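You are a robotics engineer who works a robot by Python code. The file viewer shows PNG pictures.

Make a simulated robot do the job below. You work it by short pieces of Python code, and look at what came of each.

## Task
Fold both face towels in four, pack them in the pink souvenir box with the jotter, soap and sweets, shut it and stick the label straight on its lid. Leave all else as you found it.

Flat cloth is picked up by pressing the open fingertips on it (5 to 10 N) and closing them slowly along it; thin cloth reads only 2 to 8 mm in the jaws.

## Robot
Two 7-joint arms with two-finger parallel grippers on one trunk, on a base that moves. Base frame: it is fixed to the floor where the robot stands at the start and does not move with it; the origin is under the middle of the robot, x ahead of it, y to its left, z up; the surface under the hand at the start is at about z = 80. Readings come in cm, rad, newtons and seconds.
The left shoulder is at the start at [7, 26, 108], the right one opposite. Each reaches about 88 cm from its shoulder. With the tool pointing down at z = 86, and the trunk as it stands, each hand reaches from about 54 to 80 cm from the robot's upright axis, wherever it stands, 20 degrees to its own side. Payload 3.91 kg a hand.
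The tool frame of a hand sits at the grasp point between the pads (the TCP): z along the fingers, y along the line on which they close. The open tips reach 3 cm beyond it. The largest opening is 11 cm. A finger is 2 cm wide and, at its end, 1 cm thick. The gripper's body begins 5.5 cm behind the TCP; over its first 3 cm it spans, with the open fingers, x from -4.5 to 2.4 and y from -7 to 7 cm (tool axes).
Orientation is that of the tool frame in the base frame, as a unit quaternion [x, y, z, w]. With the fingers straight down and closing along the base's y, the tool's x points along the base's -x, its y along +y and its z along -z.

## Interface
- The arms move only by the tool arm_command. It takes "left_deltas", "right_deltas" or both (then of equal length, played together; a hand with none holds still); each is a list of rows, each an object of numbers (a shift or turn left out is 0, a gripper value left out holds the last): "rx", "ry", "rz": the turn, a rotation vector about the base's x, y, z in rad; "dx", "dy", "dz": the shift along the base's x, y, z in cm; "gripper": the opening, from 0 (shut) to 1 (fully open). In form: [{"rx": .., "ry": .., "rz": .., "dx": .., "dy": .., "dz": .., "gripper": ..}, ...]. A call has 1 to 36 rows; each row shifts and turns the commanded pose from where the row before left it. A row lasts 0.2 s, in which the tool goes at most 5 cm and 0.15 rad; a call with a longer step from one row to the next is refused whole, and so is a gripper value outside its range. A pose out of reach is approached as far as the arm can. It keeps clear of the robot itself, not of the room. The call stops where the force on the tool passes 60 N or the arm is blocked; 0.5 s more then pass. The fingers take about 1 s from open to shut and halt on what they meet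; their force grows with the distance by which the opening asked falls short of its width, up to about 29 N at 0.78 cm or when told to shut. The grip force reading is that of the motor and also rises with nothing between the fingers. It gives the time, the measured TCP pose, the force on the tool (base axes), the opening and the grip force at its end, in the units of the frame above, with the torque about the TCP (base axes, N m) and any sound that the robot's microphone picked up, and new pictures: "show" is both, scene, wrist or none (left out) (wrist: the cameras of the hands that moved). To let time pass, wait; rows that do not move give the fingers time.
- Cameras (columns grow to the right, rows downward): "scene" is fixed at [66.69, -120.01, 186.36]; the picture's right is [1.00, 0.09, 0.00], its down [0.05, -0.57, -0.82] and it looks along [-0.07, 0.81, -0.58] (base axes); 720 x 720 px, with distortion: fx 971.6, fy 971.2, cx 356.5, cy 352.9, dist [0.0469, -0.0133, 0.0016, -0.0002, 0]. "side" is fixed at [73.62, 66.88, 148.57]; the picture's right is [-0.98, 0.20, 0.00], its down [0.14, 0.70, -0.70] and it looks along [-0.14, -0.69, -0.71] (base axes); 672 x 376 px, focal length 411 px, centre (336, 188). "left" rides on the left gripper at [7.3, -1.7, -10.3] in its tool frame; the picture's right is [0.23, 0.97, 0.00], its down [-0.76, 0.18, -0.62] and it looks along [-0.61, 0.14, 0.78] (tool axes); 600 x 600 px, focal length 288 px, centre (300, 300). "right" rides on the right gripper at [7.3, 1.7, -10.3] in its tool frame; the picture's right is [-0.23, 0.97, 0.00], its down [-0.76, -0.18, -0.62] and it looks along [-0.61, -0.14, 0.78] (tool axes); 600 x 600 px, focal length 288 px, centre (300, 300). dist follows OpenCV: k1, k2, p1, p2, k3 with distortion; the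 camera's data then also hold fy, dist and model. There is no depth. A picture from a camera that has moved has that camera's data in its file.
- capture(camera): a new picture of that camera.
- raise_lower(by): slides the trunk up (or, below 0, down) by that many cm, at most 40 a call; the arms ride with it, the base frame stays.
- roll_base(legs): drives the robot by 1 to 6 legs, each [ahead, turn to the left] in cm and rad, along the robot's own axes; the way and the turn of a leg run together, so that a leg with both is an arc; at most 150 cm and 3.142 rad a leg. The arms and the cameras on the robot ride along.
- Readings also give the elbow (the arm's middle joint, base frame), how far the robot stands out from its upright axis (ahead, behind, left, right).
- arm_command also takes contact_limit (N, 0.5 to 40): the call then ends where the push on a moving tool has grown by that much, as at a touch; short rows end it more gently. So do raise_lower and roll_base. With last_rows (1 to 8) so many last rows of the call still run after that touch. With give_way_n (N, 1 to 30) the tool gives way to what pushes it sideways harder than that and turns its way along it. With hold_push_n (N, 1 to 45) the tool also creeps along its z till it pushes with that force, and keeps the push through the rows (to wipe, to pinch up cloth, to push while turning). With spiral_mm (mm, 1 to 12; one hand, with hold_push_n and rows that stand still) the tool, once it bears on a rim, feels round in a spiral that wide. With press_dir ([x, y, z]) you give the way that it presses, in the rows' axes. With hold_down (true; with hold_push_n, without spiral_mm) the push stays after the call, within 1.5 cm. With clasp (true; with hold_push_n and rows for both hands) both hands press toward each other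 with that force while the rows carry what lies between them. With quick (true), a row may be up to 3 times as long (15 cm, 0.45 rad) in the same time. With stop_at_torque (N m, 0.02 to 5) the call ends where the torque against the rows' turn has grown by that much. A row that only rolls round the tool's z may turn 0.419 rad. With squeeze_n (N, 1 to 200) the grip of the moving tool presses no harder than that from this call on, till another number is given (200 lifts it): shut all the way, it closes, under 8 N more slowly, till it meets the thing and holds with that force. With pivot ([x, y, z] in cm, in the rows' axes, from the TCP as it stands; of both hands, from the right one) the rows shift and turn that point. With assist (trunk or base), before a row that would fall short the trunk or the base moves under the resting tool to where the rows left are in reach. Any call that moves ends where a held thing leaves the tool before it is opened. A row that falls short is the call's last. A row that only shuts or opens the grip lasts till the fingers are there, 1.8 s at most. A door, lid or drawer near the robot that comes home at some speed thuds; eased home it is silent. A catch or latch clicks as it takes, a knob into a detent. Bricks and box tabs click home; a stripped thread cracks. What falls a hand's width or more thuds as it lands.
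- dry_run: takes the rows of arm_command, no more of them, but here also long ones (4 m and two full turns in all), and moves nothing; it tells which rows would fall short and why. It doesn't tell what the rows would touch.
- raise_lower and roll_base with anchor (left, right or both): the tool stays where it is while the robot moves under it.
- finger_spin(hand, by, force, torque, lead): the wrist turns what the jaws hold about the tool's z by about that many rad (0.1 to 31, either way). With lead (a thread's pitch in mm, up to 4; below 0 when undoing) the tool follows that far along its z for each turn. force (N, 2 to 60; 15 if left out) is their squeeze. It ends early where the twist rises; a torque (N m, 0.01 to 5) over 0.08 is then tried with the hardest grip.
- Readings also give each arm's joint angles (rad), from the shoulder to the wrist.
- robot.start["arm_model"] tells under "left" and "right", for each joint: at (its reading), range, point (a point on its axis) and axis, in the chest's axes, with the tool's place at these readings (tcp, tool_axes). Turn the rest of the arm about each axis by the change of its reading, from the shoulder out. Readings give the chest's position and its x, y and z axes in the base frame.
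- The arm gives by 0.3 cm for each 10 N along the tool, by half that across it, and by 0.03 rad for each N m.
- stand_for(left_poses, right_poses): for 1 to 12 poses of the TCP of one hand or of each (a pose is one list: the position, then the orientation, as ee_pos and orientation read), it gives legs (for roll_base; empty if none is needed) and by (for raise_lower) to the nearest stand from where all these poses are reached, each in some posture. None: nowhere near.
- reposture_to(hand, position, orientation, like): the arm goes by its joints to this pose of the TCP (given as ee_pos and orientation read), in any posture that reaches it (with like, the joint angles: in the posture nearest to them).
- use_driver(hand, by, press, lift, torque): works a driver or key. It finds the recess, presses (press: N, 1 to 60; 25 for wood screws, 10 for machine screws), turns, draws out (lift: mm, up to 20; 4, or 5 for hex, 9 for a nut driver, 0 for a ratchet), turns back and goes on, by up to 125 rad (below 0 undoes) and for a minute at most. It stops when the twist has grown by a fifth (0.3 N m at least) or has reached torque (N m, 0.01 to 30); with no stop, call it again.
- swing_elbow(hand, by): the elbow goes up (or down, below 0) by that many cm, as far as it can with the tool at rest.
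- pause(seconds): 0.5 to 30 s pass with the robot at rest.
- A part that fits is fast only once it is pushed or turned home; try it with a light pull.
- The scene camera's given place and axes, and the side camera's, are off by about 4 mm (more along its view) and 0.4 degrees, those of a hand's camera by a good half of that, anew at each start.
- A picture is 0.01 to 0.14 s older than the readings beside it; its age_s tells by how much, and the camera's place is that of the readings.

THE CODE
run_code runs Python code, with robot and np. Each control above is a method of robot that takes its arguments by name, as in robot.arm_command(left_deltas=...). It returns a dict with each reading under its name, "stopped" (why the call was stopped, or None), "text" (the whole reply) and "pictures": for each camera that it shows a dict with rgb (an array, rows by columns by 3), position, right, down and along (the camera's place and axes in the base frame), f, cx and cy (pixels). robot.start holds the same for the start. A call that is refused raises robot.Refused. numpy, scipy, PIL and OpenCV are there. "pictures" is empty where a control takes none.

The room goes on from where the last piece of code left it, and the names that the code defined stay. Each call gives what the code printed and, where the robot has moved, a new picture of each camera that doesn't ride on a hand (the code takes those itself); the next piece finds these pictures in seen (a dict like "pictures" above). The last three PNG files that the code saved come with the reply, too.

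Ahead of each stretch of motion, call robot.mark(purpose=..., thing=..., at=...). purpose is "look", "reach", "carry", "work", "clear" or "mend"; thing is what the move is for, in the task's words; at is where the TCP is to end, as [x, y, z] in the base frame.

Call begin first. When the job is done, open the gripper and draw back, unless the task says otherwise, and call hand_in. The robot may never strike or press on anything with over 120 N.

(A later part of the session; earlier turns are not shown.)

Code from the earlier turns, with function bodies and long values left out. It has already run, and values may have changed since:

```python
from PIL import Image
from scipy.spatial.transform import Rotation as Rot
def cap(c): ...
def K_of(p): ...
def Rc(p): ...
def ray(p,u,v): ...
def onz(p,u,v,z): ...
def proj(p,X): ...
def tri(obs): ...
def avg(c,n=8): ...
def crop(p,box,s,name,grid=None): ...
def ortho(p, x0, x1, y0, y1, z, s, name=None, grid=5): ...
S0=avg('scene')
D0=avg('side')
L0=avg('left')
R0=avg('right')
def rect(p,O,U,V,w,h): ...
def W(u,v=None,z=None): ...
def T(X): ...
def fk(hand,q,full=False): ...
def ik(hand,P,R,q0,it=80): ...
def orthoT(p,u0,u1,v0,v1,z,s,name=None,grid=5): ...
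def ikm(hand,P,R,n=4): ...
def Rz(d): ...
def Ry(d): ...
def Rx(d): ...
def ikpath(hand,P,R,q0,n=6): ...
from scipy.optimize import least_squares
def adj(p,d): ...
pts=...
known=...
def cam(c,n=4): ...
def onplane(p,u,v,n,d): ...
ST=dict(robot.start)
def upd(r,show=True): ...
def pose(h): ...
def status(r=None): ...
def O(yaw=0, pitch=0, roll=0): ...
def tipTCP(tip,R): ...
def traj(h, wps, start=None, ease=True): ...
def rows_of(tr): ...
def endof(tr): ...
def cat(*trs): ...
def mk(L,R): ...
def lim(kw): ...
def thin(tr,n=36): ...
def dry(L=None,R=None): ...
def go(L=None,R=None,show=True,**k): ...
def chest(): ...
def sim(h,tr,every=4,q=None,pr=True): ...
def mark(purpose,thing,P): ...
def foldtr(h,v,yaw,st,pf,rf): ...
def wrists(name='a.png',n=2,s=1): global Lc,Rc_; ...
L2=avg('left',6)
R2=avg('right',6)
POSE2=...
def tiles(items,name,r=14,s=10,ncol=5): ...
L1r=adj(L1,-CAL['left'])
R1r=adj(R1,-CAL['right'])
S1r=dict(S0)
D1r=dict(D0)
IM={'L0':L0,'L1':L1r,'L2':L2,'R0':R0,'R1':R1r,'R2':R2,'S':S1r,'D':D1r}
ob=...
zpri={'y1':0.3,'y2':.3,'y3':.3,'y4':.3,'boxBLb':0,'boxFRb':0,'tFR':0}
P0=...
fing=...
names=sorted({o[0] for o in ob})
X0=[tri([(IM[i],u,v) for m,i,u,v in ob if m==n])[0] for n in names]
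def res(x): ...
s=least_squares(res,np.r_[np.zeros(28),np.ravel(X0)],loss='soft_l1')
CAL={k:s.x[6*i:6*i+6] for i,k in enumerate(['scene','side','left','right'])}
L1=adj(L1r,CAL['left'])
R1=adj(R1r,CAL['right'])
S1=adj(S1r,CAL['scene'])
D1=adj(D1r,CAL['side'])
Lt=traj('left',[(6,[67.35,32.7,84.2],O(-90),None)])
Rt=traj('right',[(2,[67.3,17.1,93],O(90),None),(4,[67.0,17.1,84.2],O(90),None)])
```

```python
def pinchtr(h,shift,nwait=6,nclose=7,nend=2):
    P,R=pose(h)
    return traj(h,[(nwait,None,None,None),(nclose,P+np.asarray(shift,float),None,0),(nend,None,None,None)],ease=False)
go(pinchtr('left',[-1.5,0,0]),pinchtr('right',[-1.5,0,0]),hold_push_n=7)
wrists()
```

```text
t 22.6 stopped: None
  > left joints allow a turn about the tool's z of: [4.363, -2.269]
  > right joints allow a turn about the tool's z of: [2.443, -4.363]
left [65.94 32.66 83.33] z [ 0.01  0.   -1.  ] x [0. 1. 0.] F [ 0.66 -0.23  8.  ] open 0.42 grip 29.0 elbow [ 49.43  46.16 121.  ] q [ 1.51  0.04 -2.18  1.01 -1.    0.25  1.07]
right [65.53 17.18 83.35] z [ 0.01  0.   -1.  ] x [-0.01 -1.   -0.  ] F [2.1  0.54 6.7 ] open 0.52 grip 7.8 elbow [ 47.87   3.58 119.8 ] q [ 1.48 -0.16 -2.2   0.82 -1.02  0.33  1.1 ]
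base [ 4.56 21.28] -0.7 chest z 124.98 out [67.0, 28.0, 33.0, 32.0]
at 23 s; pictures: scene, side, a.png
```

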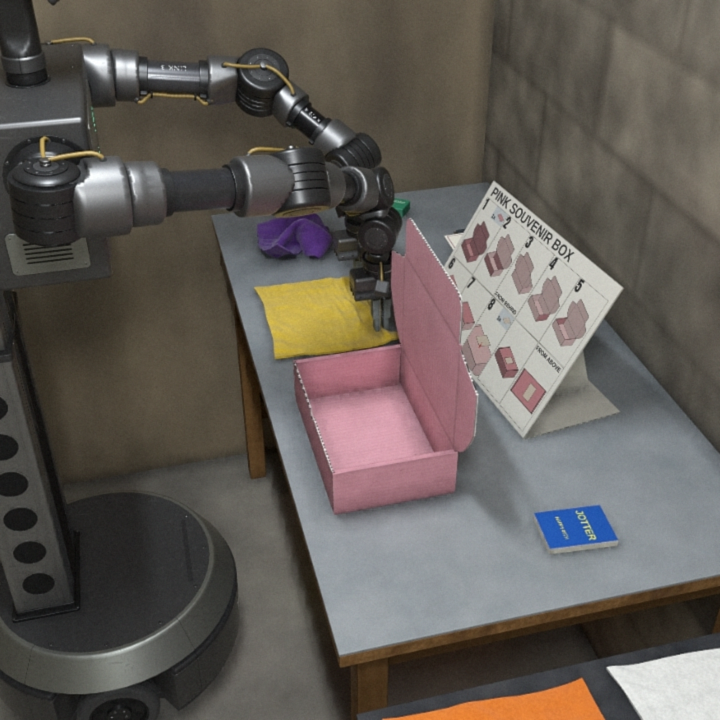

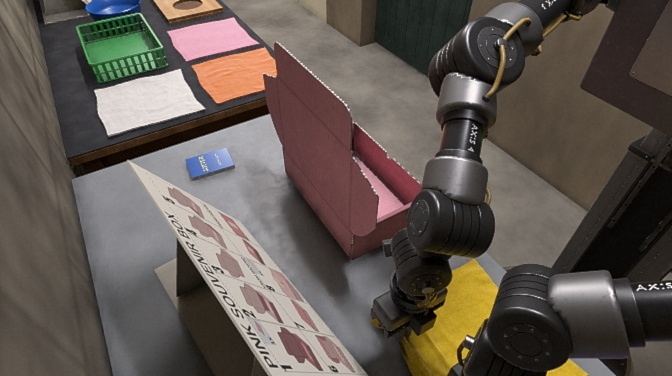

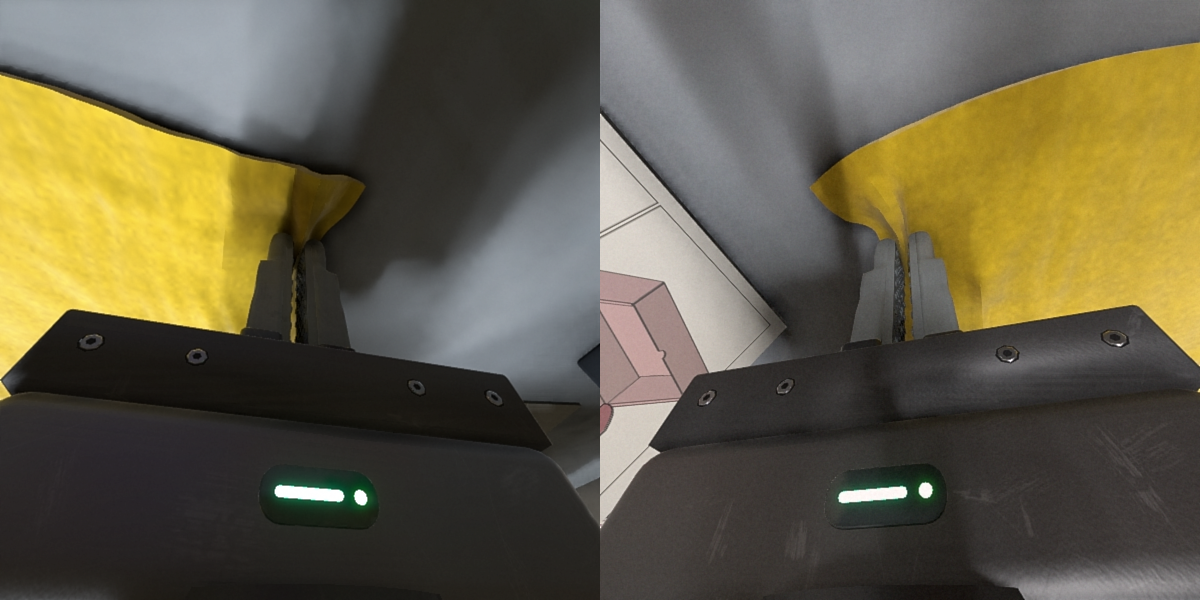

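```python
S=cam('scene');D=cam('side')
print(T(onz(S,254.5,286.5,80.5)),T(onz(S,275,358,80.5)))
def arc(h,v0,v1,yaw,pf,rf,pts_):
    s=-1 if h=='left' else 1;w=[]
    for n,u,z,f,g in pts_:
        R=O(yaw,pf*f,s*rf*g);w.append((n,tipTCP([u,v0+(v1-v0)*f,z],R),R,None))
    return traj(h,w)
A=[(4,64.2,83.8,.1,0),(4,60.5,87.3,.35,.15),(3,56.5,88.2,.6,.5),(3,52,86.6,.85,.85),(5,48.8,83.0,1,1)]
Lt=arc('left',32.7,33.2,-90,30,10,A);Rt=arc('right',17.15,17.65,90,30,10,A)
dry(Lt,Rt)
mark('work','yellow face towel',Lt[0][-1])
go(Lt,Rt);wrists()
S=cam('scene');crop(S,(220,220,440,400),5,'b.png',20)
```

```text
[44.27 38.28 80.5 ] [43.83 12.01 80.5 ]
{'left_deltas': (19, np.float64(1.92), np.float64(0.051)), 'right_deltas': (19, np.float64(1.91), np.float64(0.051))}
every row is in reach
t 26.9 stopped: None
  > left joints allow a turn about the tool's z of: [4.887, -1.047]
  > right joints allow a turn about the tool's z of: [0.873, -5.236]
left [47.17 33.68 85.2 ] z [ 0.5  -0.15 -0.85] x [ 0.    0.98 -0.18] F [-0.34 -1.26  0.  ] open 0.41 grip 28.5 elbow [ 48.71  54.67 119.8 ] q [ 1.48  0.27 -2.2   2.21 -1.06 -0.99  1.9 ]
right [47.22 17.19 85.18] z [ 0.49  0.15 -0.86] x [-0.   -0.99 -0.17] F [ 0.    0.32 -0.4 ] open 0.49 grip 7.3 elbow [ 48.7   -2.22 120.2 ] q [ 1.49 -0.   -2.15  2.06 -1.18 -0.87  2.09]
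base [ 4.56 21.28] -0.7 chest z 124.93 out [52.0, 28.0, 41.0, 33.0]
at 27 s; pictures: scene, side, a.png, b.png
```

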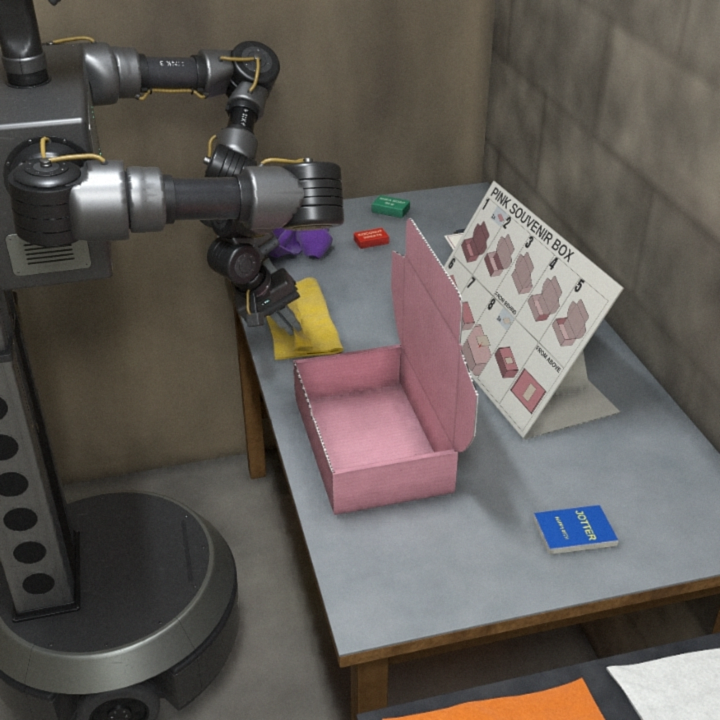

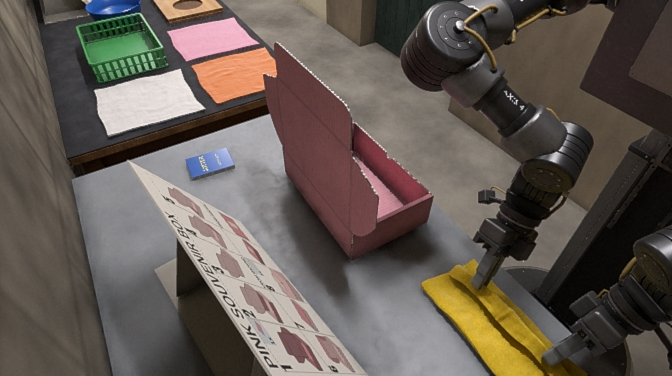

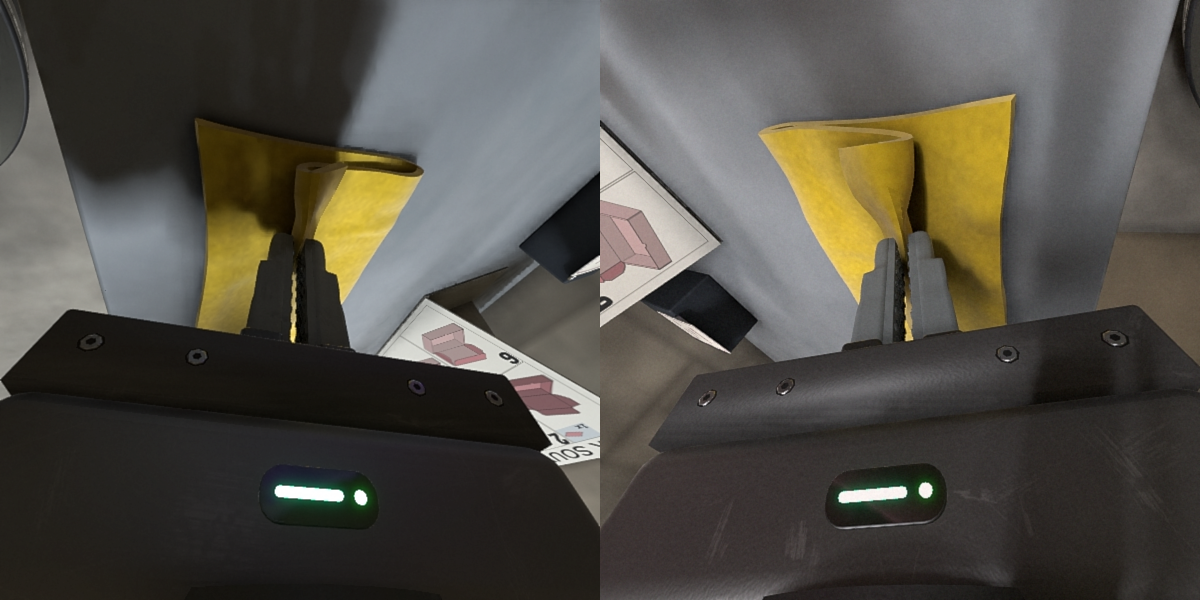

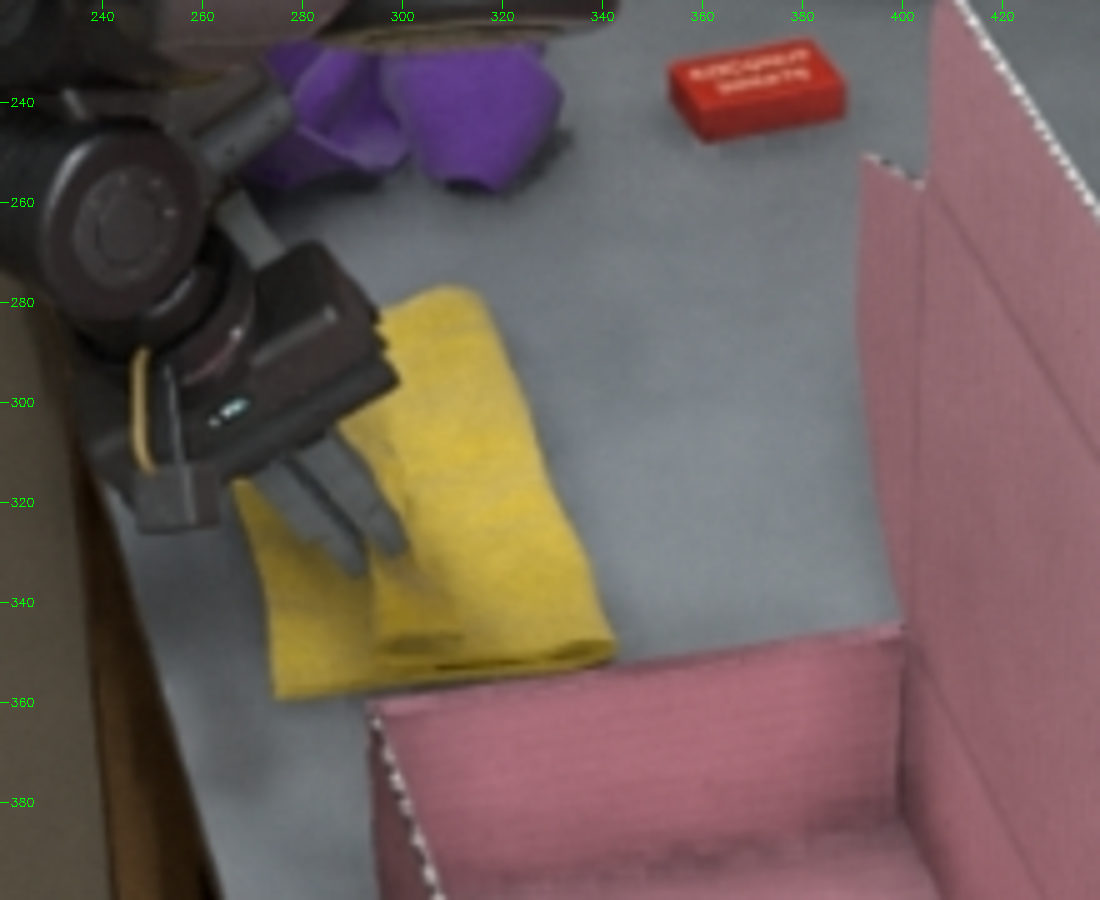

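```python
status()
wrists('c.png',4)
Image.fromarray(np.hstack([orthoT(Lc,38,62,20,45,81,26,grid=2),orthoT(Rc_,38,62,5,30,81,26,grid=2)])).save('a.png')
Image.fromarray(np.hstack([np.array(Image.fromarray(Lc['rgb']).crop((180,90,440,290)).resize((780,600),Image.BICUBIC)),np.array(Image.fromarray(Rc_['rgb']).crop((150,80,430,280)).resize((840,600),Image.BICUBIC))])).save('b.png')
```

```text
left [47.17 33.68 85.2 ] z [ 0.5  -0.15 -0.85] x [ 0.    0.98 -0.18] F [-0.34 -1.26  0.  ] open 0.41 grip 28.5 elbow [ 48.71  54.67 119.8 ] q [ 1.48  0.27 -2.2   2.21 -1.06 -0.99  1.9 ]
right [47.22 17.19 85.18] z [ 0.49  0.15 -0.86] x [-0.   -0.99 -0.17] F [ 0.    0.32 -0.4 ] open 0.49 grip 7.3 elbow [ 48.7   -2.22 120.2 ] q [ 1.49 -0.   -2.15  2.06 -1.18 -0.87  2.09]
base [ 4.56 21.28] -0.7 chest z 124.93 out [52.0, 28.0, 41.0, 33.0]
at 27 s; pictures: c.png, a.png, b.png
```

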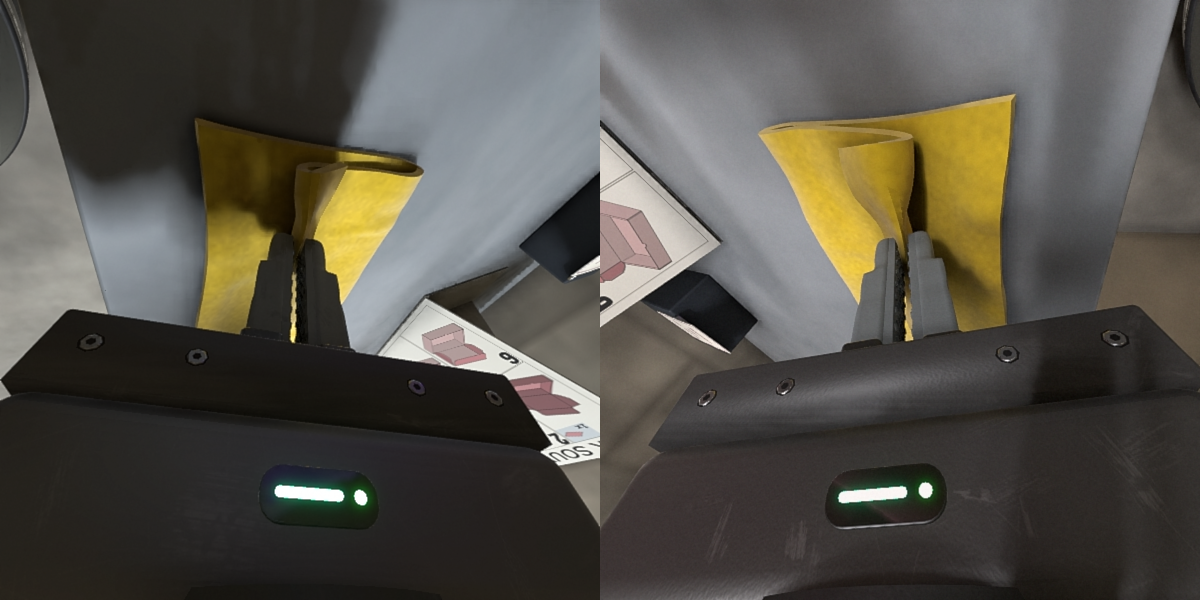

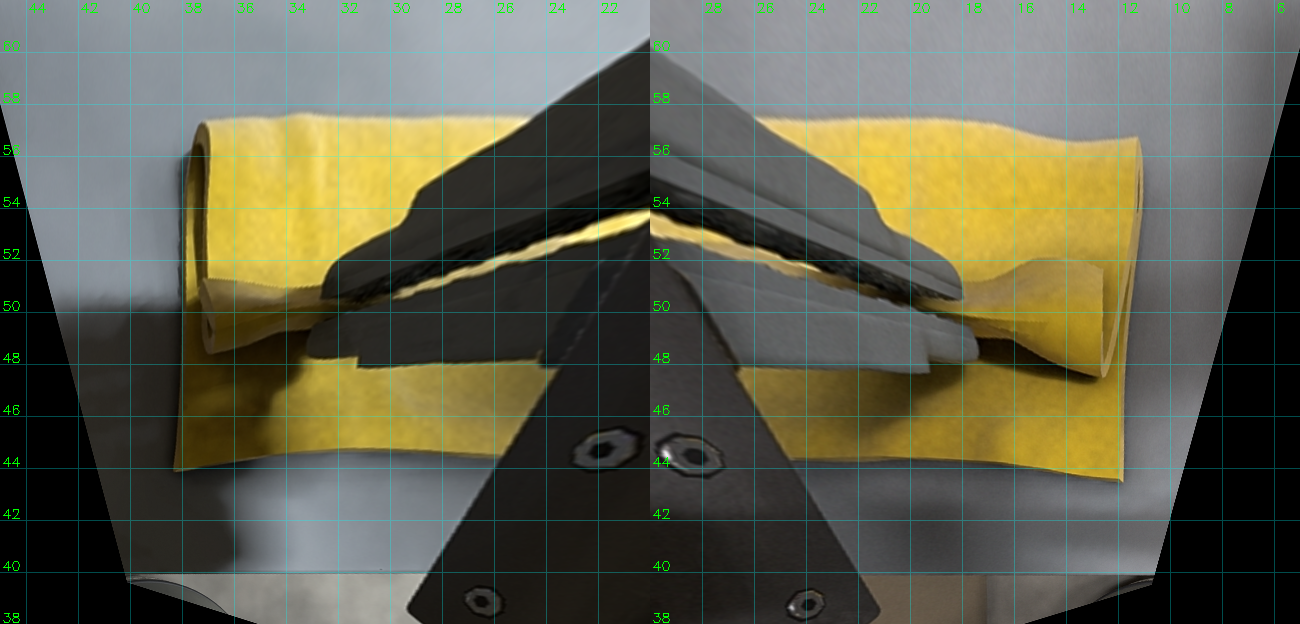

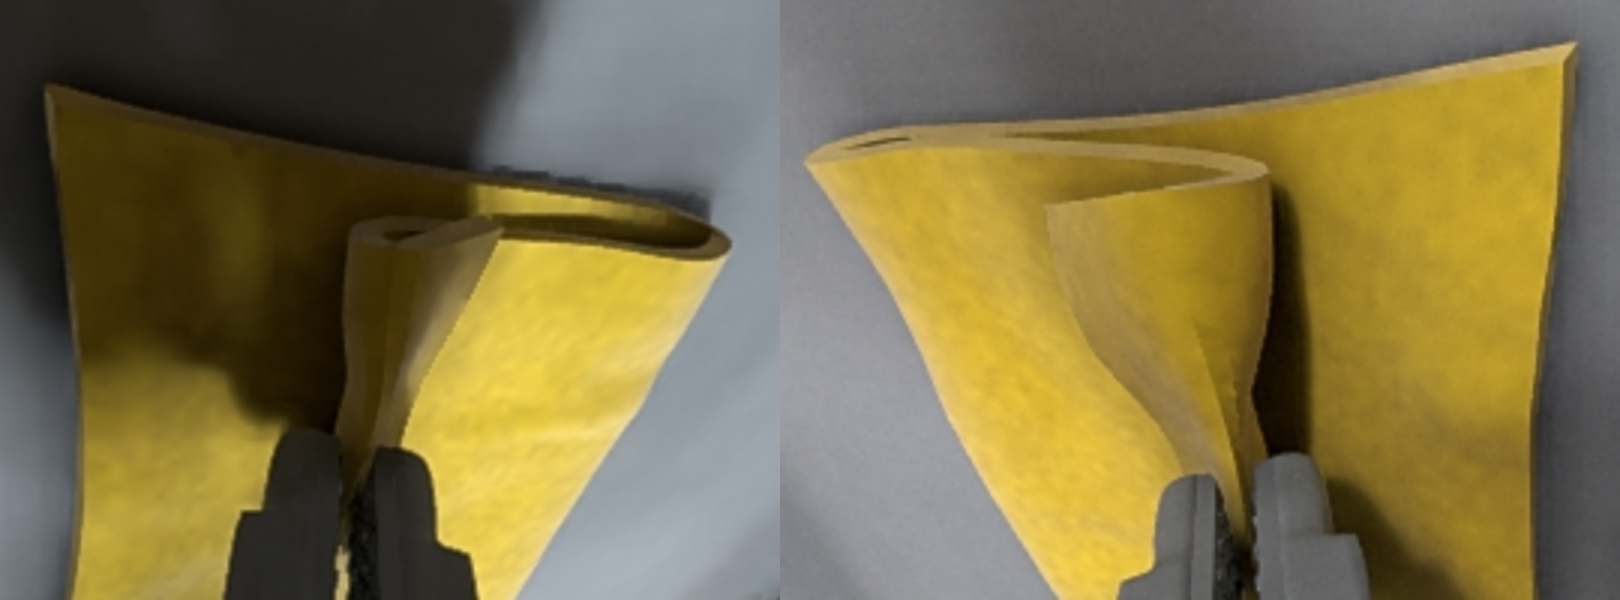

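```python
def rel(h,o=4.5,back=[-2.0,0,6.5],nb=5):
    P,R=pose(h);y=R[:,1]*np.sign(R[2,1]);o0=ST[h+'_opening']
    P1=P+y*(o-o0)/2*0.9
    return traj(h,[(4,P1,None,o),(1,None,None,None),(nb,P1+np.asarray(back,float),None,None)],start=(P,R,o0))
Lt=rel('left');Rt=rel('right');dry(Lt,Rt)
mark('clear','yellow face towel',Lt[0][-1])
go(Lt,Rt);wrists()
Image.fromarray(np.hstack([orthoT(Lc,38,62,8,42,81,20,grid=2),orthoT(Rc_,38,62,8,42,81,20,grid=2)])).save('b.png')
```

```text
{'left_deltas': (10, np.float64(2.01), np.float64(0.0)), 'right_deltas': (10, np.float64(2.01), np.float64(0.0))}
every row is in reach
t 29.4 stopped: None
  > left joints allow a turn about the tool's z of: [5.236, -0.698]
  > right joints allow a turn about the tool's z of: [0.698, -5.236]
left [46.79 33.93 92.62] z [ 0.49 -0.15 -0.86] x [ 0.    0.98 -0.18] F [ 0.16 -0.16  0.1 ] open 4.51 grip 0.0 elbow [ 49.27  52.04 127.7 ] q [ 1.69  0.2  -2.17  2.39 -1.23 -0.85  2.22]
right [46.87 17.02 92.56] z [ 0.49  0.14 -0.86] x [-0.   -0.99 -0.17] F [ 0.08 -0.67 -0.3 ] open 4.53 grip 0.0 elbow [ 48.57   0.16 129.  ] q [ 1.72 -0.07 -2.14  2.23 -1.23 -0.72  2.32]
base [ 4.56 21.28] -0.7 chest z 124.92 out [52.0, 28.0, 39.0, 32.0]
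at 29 s; pictures: scene, side, a.png, b.png
```

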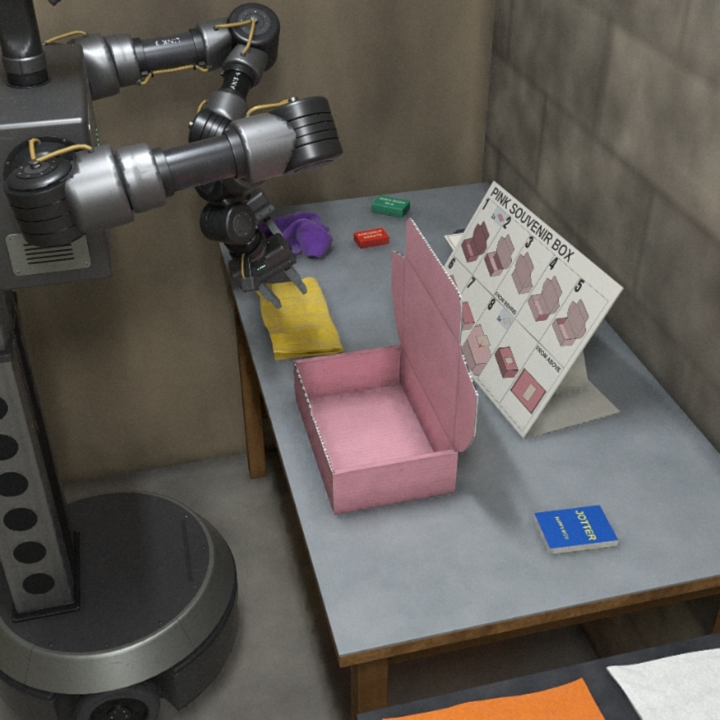

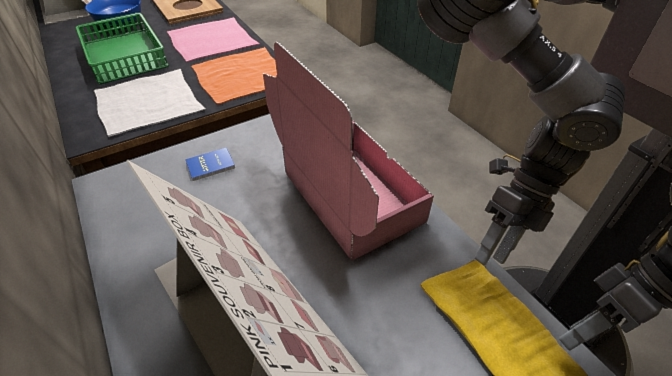

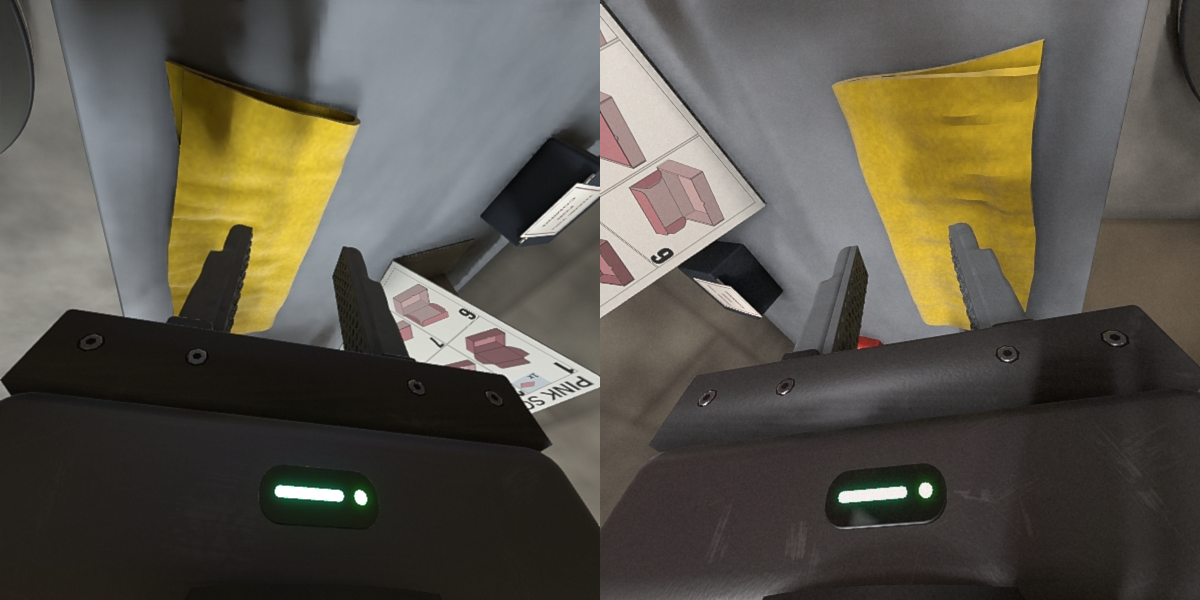

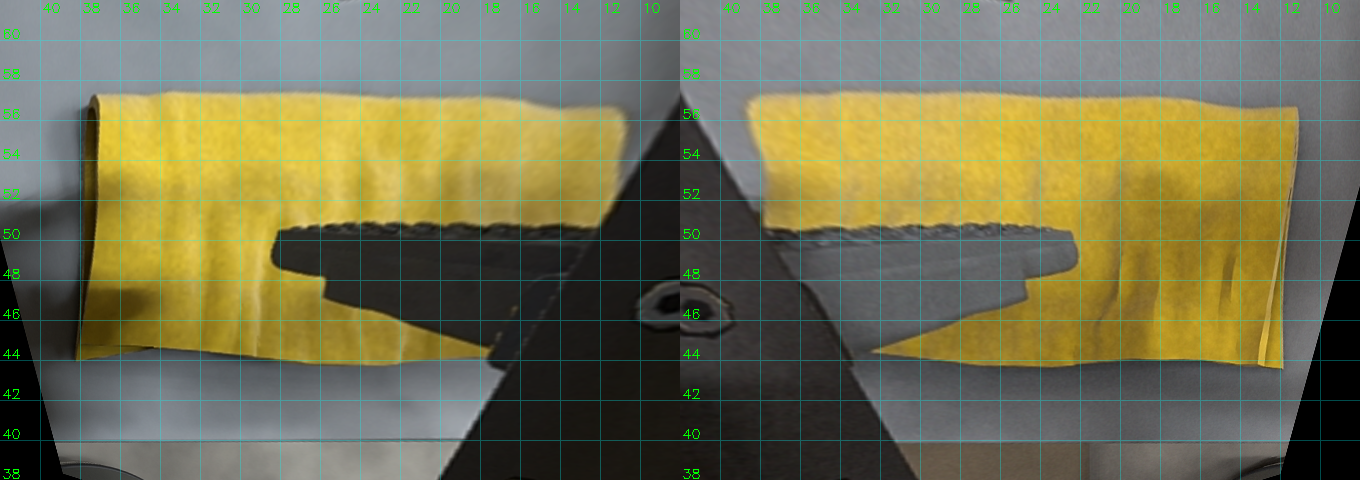

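```python
for yaw in [180,0]:
    Rt=traj('right',[(8,[50,29,92],O(90+(yaw-90)*.65,8,3),4.0),(6,[50.6,35.2,84.8],O(yaw),4.0)])
    Lt=traj('left',[(8,[49,50,100],O(-90,8,-3),None),(6,[51,55,104],O(-90),None)])
    w=[]
    for n,v,z,f in [(4,31.5,84.2,.1),(4,28.5,87.5,.35),(3,24.8,88.4,.6),(3,20.3,87,.85),(5,16.8,83.6,1)]:
        R=O(yaw,0,30*f);w.append((n,tipTCP([50.6,v,z],R),R,None))
    Rf=traj('right',w,start=endof(Rt));Lf=traj('left',[(19,None,None,None)],start=endof(Lt))
    dry(cat(Lt,Lf),cat(Rt,Rf));sim('right',cat(Rt,Rf),7)
sim('left',Lt,7)
```

```text
{'left_deltas': (33, np.float64(3.03), np.float64(0.058)), 'right_deltas': (33, np.float64(2.17), np.float64(0.164))}
every row is in reach
0 [46.87 17.02 92.56] e0.000 [ 1.72 -0.06 -2.14  2.23 -1.22 -0.72  2.32] elb [ 48.63   0.07 128.98] j5 [ 37.87  16.51 116.25]
7 [49.75 27.56 92.13] e0.000 [ 1.73 -0.19 -2.04  1.7  -1.03 -0.1   0.98] elb [ 47.65   4.93 129.49] j5 [ 45.76  25.5  118.46]
14 [50.6 35.2 84.8] e0.033 [ 1.27 -0.37 -1.61  0.95 -1.44 -0.27 -0.27] elb [ 43.89  11.72 114.62] j5 [ 52.21  33.35 111.31]
21 [50.6  28.91 89.85] e0.000 [ 1.34 -0.1  -1.55  1.42 -1.43 -0.22 -0.1 ] elb [ 47.63   1.88 116.53] j5 [ 52.28  24.82 116.09]
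28 [50.6  19.01 89.71] e0.000 [ 1.2   0.35 -1.41  1.8  -1.23 -0.24 -0.28] elb [ 45.28 -15.14 112.08] j5 [ 52.36   7.14 113.43]
33 [50.6 15.3 86.2] e0.000 [ 1.09  0.49 -1.4   1.8  -1.09 -0.22 -0.47] elb [ 42.21 -19.85 109.33] j5 [ 52.12   1.35 108.8 ]
{'left_deltas': (33, np.float64(3.03), np.float64(0.058)), 'right_deltas': (33, np.float64(2.17), np.float64(0.153))}
right hand would fall short: row 21, 22 (row 21: joint 5, 7 at its end (1 is at the shoulder); short by 1.1 cm and 0.035 rad; another posture of the arm reaches the last pose; with assist the robot looks for a place from which the rows are in reach)
0 [46.87 17.02 92.56] e0.000 [ 1.72 -0.06 -2.14  2.23 -1.22 -0.72  2.32] elb [ 48.63   0.07 128.98] j5 [ 37.87  16.51 116.25]
7 [49.75 27.56 92.13] e0.000 [ 1.65 -0.19 -1.93  1.66 -1.2  -0.15  2.73] elb [ 47.89   4.91 126.85] j5 [ 45.8   26.69 118.5 ]
14 [50.6 35.2 84.8] e0.033 [ 1.27 -0.37 -1.61  0.95 -1.44 -0.27  2.87] elb [ 43.89  11.72 114.62] j5 [ 52.21  33.36 111.31]
21 [50.6  28.91 89.85] e0.033 [ 1.32 -0.1  -1.52  1.37 -1.44 -0.22  2.97] elb [ 47.47   1.98 115.94] j5 [ 53.25  24.67 115.66]
28 [50.6  19.01 89.71] e0.000 [ 1.13  0.34 -1.3   1.79 -1.32 -0.28  2.84] elb [ 44.57 -14.69 110.01] j5 [ 52.62   7.05 113.3 ]
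33 [50.6 15.3 86.2] e0.000 [ 1.02  0.47 -1.28  1.78 -1.19 -0.26  2.64] elb [ 41.34 -19.39 107.31] j5 [ 52.33   1.24 108.66]
0 [46.79 33.93 92.62] e0.000 [ 1.69  0.2  -2.17  2.39 -1.23 -0.85  2.22] elb [ 49.33  52.09 127.7 ] j5 [ 38.91  34.6  116.14]
7 [48.67 48.43 99.09] e0.000 [ 1.92  0.77 -2.08  2.3  -1.13 -0.16  1.48] elb [ 39.75  71.66 133.47] j5 [ 45.01  50.3  125.46]
14 [ 51.  55. 104.] e0.000 [ 2.06  0.83 -2.11  2.06 -1.28  0.21  1.19] elb [ 37.04  73.33 136.51] j5 [ 49.49  54.41 130.58]
at 29 s; pictures: scene, side
```

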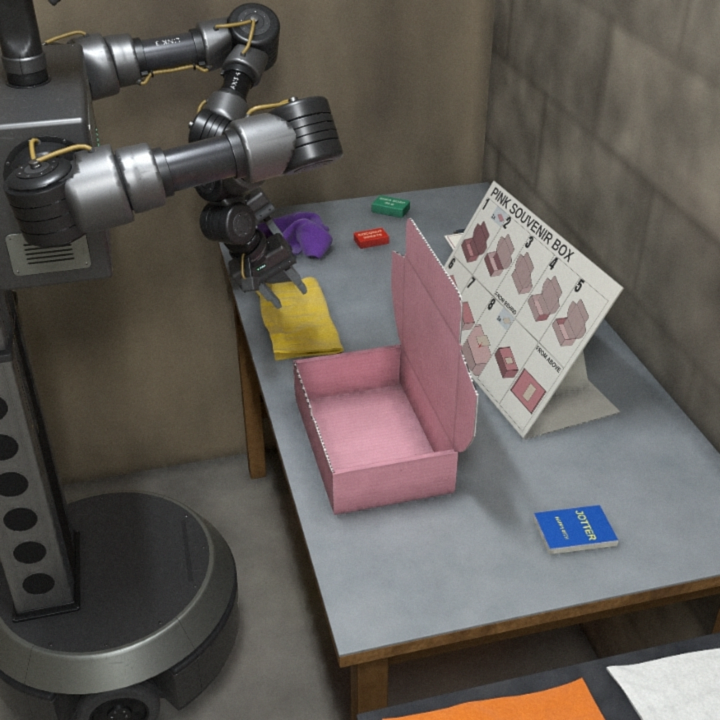

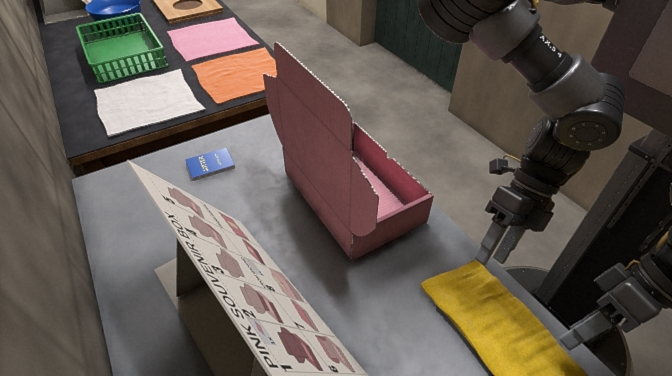

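```python
Rt=traj('right',[(9,[50,28.5,92],O(148,8,3),4.0),(6,[50.7,35.0,86],O(180),4.0)])
Lt=traj('left',[(9,[56,46,98],O(-90,8,-3),None),(6,[61,50,101],O(-90),None)])
dry(Lt,Rt);sim('left',Lt,3)
```

```text
{'left_deltas': (15, np.float64(2.41), np.float64(0.052)), 'right_deltas': (15, np.float64(2.01), np.float64(0.145))}
every row is in reach
0 [46.79 33.93 92.62] e0.000 [ 1.69  0.2  -2.17  2.39 -1.23 -0.85  2.22] elb [ 49.33  52.09 127.7 ] j5 [ 38.91  34.6  116.14]
3 [48.57 36.48 93.65] e0.000 [ 1.72  0.39 -2.09  2.33 -1.13 -0.64  1.9 ] elb [ 47.77  58.86 128.73] j5 [ 42.46  38.51 118.45]
6 [52.4  41.71 95.88] e0.000 [ 1.79  0.58 -2.05  2.18 -1.07 -0.31  1.56] elb [ 44.58  65.59 130.9 ] j5 [ 47.63  44.23 121.81]
9 [56. 46. 98.] e0.000 [ 1.86  0.63 -2.06  1.97 -1.11 -0.03  1.32] elb [ 43.18  67.33 132.63] j5 [ 52.49  47.46 124.48]
12 [59.18 48.65 99.91] e0.000 [ 1.9   0.61 -2.08  1.77 -1.16  0.15  1.15] elb [ 43.3  66.6 133.9] j5 [ 56.54  48.77 126.46]
15 [ 61.  50. 101.] e0.001 [ 1.91  0.57 -2.1   1.63 -1.21  0.26  1.05] elb [ 43.9   65.21 134.59] j5 [ 59.23  49.   127.49]
at 29 s; pictures: scene, side
```

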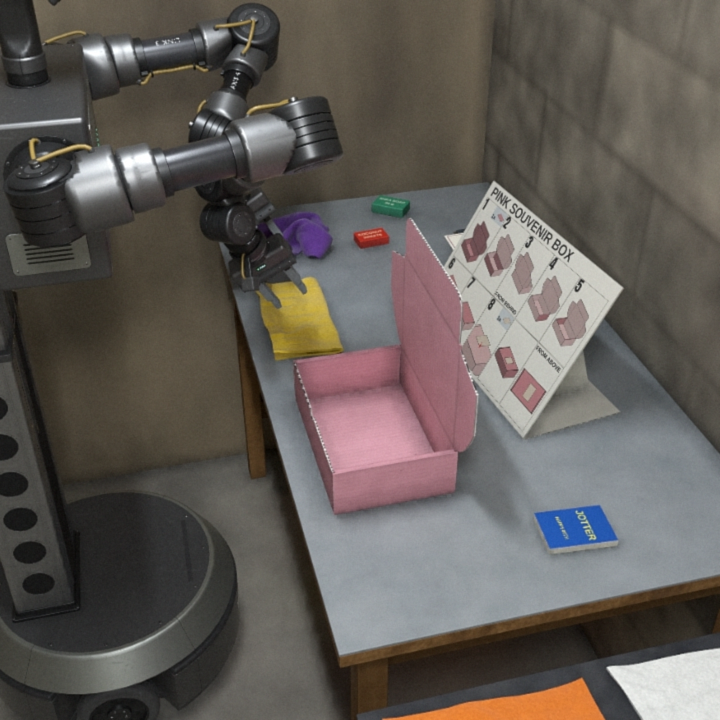

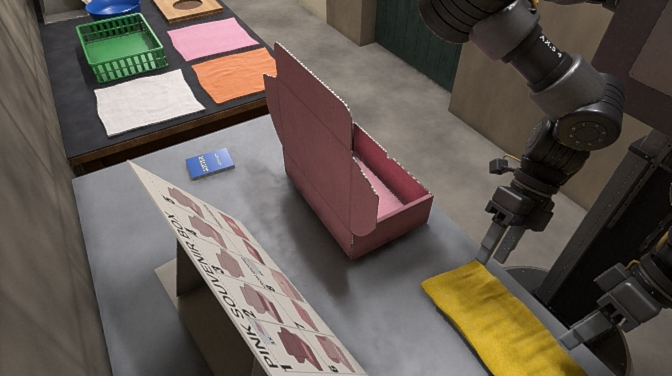

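```python
Lt=traj('left',[(9,[58.5,44.5,98],O(-90,8,-3),None),(6,[62.5,49.5,101],O(-90),None)])
t=robot.dry_run(**mk(Lt,Rt))['text'];print(t);assert 'every row' in t
mark('reach','yellow face towel',[50.7,35,83.7])
go(Lt,Rt);wrists()
Image.fromarray(np.hstack([orthoT(Lc,40,68,25,62,81,20,grid=2),orthoT(Rc_,40,68,20,45,81,20,grid=2)])).save('b.png')
```

```text
every row is in reach
t 33.0 stopped: None
  > left joints allow a turn about the tool's z of: [4.189, -1.92]
  > right joints allow a turn about the tool's z of: [3.142, -2.793]
left [ 62.5   49.47 101.04] z [ 0. -0. -1.] x [-0.  1. -0.] F [-0.35 -0.41 -0.2 ] open 4.51 grip 0.2 elbow [ 44.58  64.07 134.4 ] q [ 1.9   0.53 -2.1   1.55 -1.21  0.28  1.02]
right [50.6  34.94 85.99] z [-0.  0. -1.] x [ 1. -0. -0.] F [0.  0.  0.1] open 3.93 grip 0.2 elbow [ 43.56  13.04 115.8 ] q [ 1.3  -0.41 -1.62  0.9  -1.46 -0.23 -0.28]
base [ 4.56 21.28] -0.7 chest z 124.97 out [63.0, 28.0, 51.0, 34.0]
at 33 s; pictures: scene, side, a.png, b.png
```

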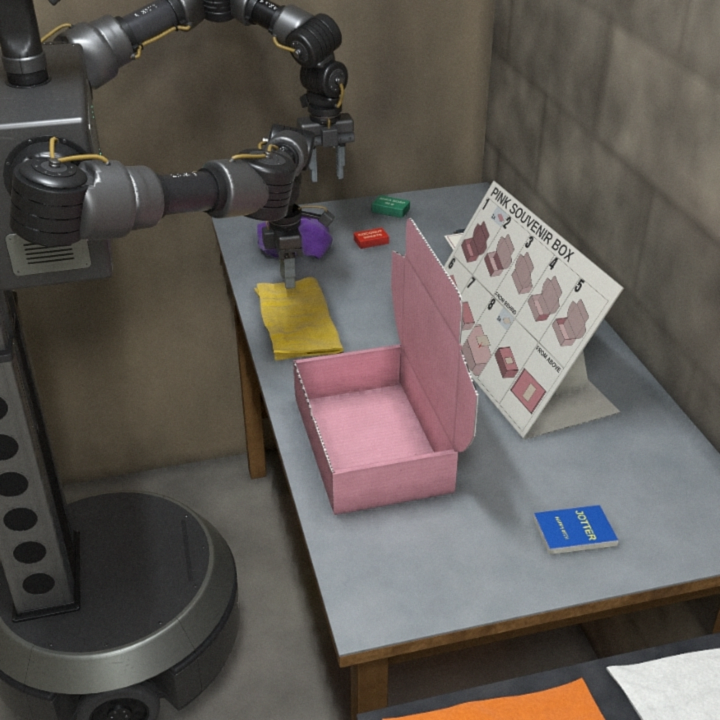

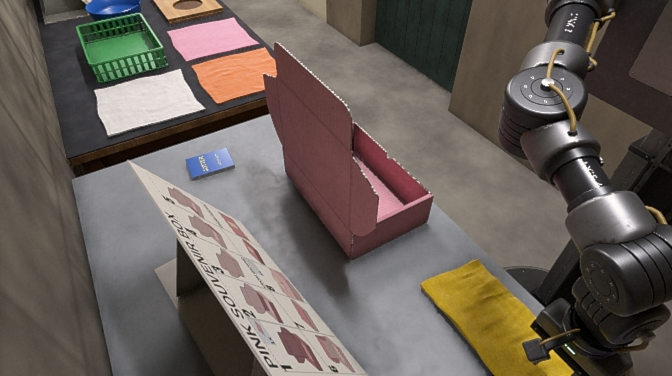

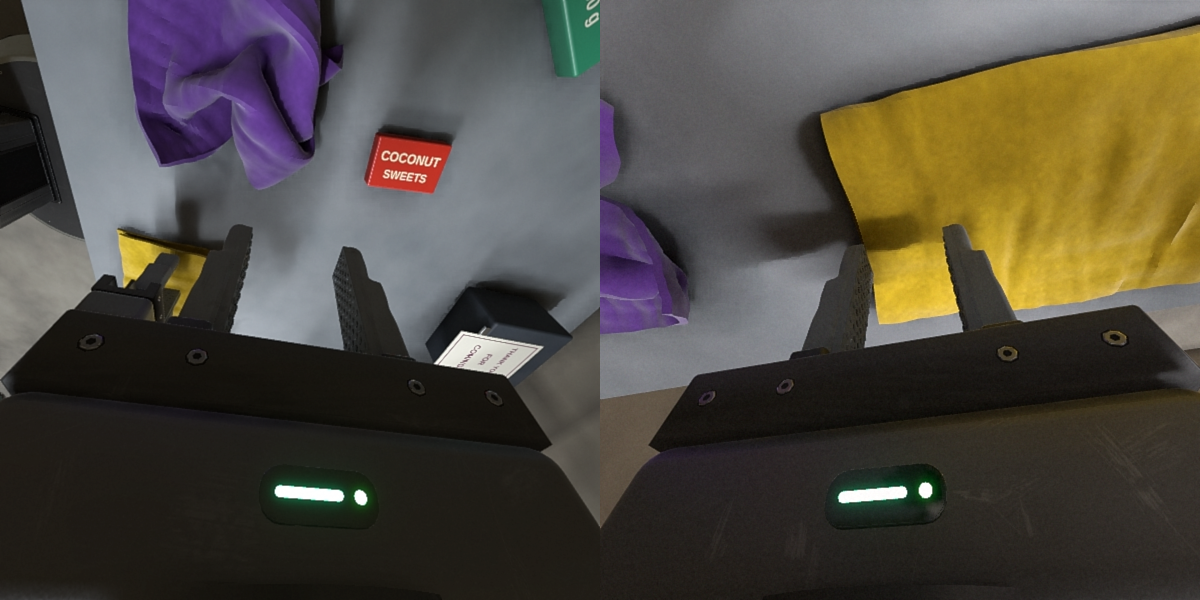

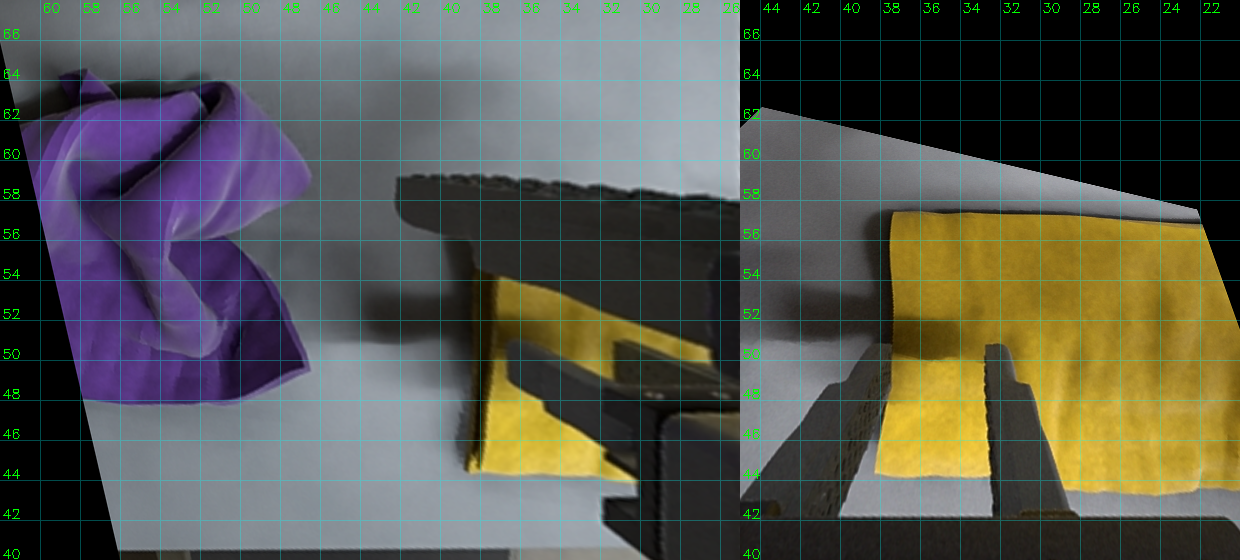

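```python
mark('work','yellow face towel',[50.7,33.4,83.6])
P,R=pose('right')
Rt=traj('right',[(4,[50.7,34.8,84.3],O(180),None),(7,None,None,None),(8,[50.7,33.4,84.3],None,0),(2,None,None,None)],ease=False)
go(None,traj('right',[(3,[50.7,34.8,84.2],O(180),None)]))
go(None,pinchtr('right',[0,-1.3,0],nwait=8,nclose=8),hold_push_n=8)
wrists()
```

```text
t 34.8 stopped: None
  > right joints allow a turn about the tool's z of: [3.316, -2.793]
left [ 62.54  49.47 101.01] z [ 0. -0. -1.] x [-0.  1. -0.] F [ 0.06 -0.13  0.3 ] open 4.51 grip 0.1 elbow [ 44.58  64.07 134.4 ] q [ 1.9   0.53 -2.1   1.56 -1.21  0.28  1.02]
right [50.69 34.64 84.18] z [-0.  0. -1.] x [ 1.  0. -0.] F [-0.03 -0.09  0.  ] open 3.93 grip 0.0 elbow [ 42.99  12.92 113.8 ] q [ 1.23 -0.41 -1.55  0.83 -1.47 -0.33 -0.36]
base [ 4.56 21.28] -0.7 chest z 125.01 out [63.0, 28.0, 51.0, 34.0]
t 38.5 stopped: None
  > right joints allow a turn about the tool's z of: [3.316, -2.967]
left [ 62.47  49.5  101.03] z [ 0. -0. -1.] x [-0.  1. -0.] F [-0.03 -0.09  0.  ] open 4.51 grip 0.1 elbow [ 44.58  64.07 134.4 ] q [ 1.9   0.53 -2.1   1.56 -1.21  0.28  1.02]
right [50.54 33.66 83.64] z [ 0.    0.01 -1.  ] x [1. 0. 0.] F [0.47 1.64 7.7 ] open 0.68 grip 7.4 elbow [ 43.44  11.49 113.1 ] q [ 1.21 -0.36 -1.55  0.9  -1.47 -0.35 -0.34]
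base [ 4.56 21.28] -0.7 chest z 125.01 out [63.0, 28.0, 51.0, 33.0]
at 39 s; pictures: scene, side, a.png
```

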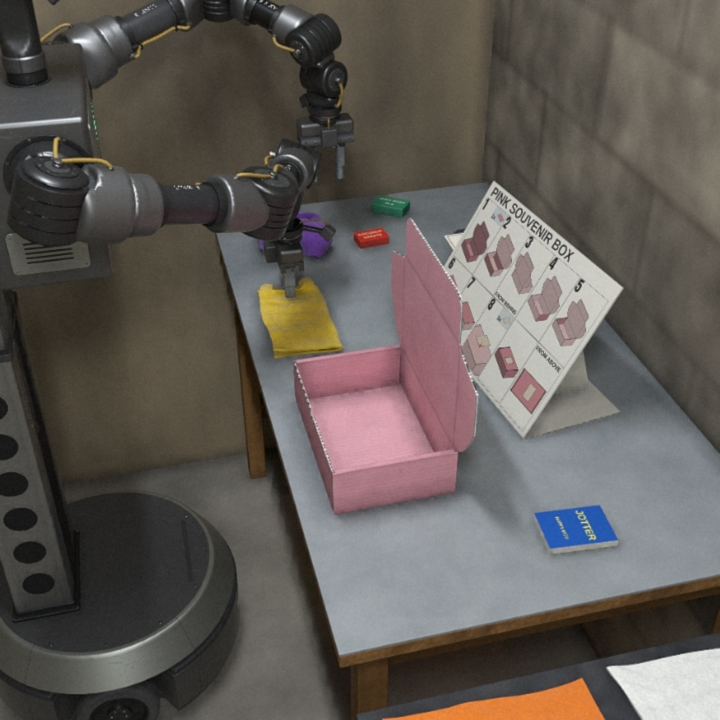

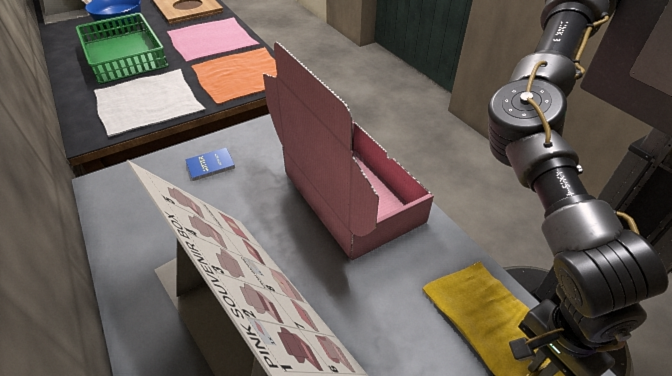

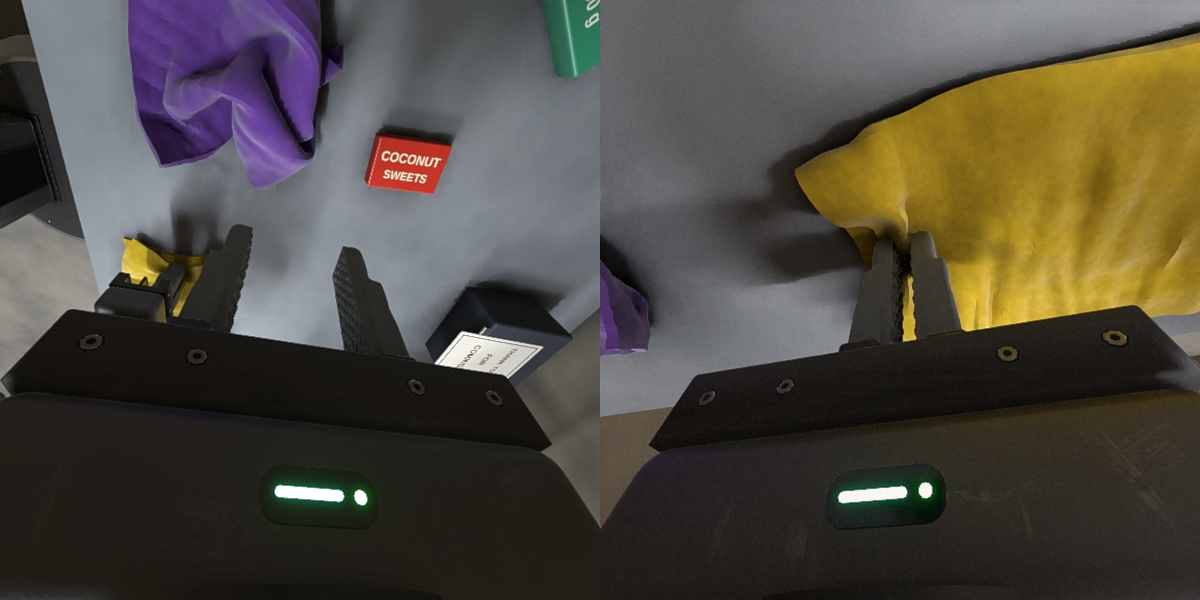

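```python
crop(Lc,(100,210,230,330),6,'b.png')
w=[]
for n,v,z,f in [(5,32.3,84.6,.1)]:
    R=O(180,0,30*f);w.append((n,tipTCP([50.6,v,z],R),R,None))
go(None,traj('right',w));wrists(n=4)
a=np.array(Image.open('b.png'));crop(Lc,(100,210,230,330),6,'b.png');Image.fromarray(np.hstack([a,np.array(Image.open('b.png'))])).save('b.png')
S=cam('scene');crop(S,(230,240,370,370),7,'c.png')
```

```text
t 40.6 stopped: None
  > right joints allow a turn about the tool's z of: [3.142, -3.142]
left [ 62.53  49.47 101.01] z [ 0. -0. -1.] x [-0.  1. -0.] F [ 0.03 -0.22  0.1 ] open 4.51 grip 0.1 elbow [ 44.58  64.07 134.4 ] q [ 1.9   0.53 -2.1   1.56 -1.21  0.28  1.02]
right [50.7  32.05 87.25] z [ 0.    0.05 -1.  ] x [1. 0. 0.] F [-0.1  -0.28 -0.2 ] open 0.59 grip 4.5 elbow [ 45.98   8.16 116.8 ] q [ 1.34 -0.27 -1.65  1.16 -1.42 -0.19 -0.17]
base [ 4.56 21.28] -0.7 chest z 125.05 out [63.0, 28.0, 51.0, 33.0]
at 41 s; pictures: scene, side, a.png, b.png, c.png
```

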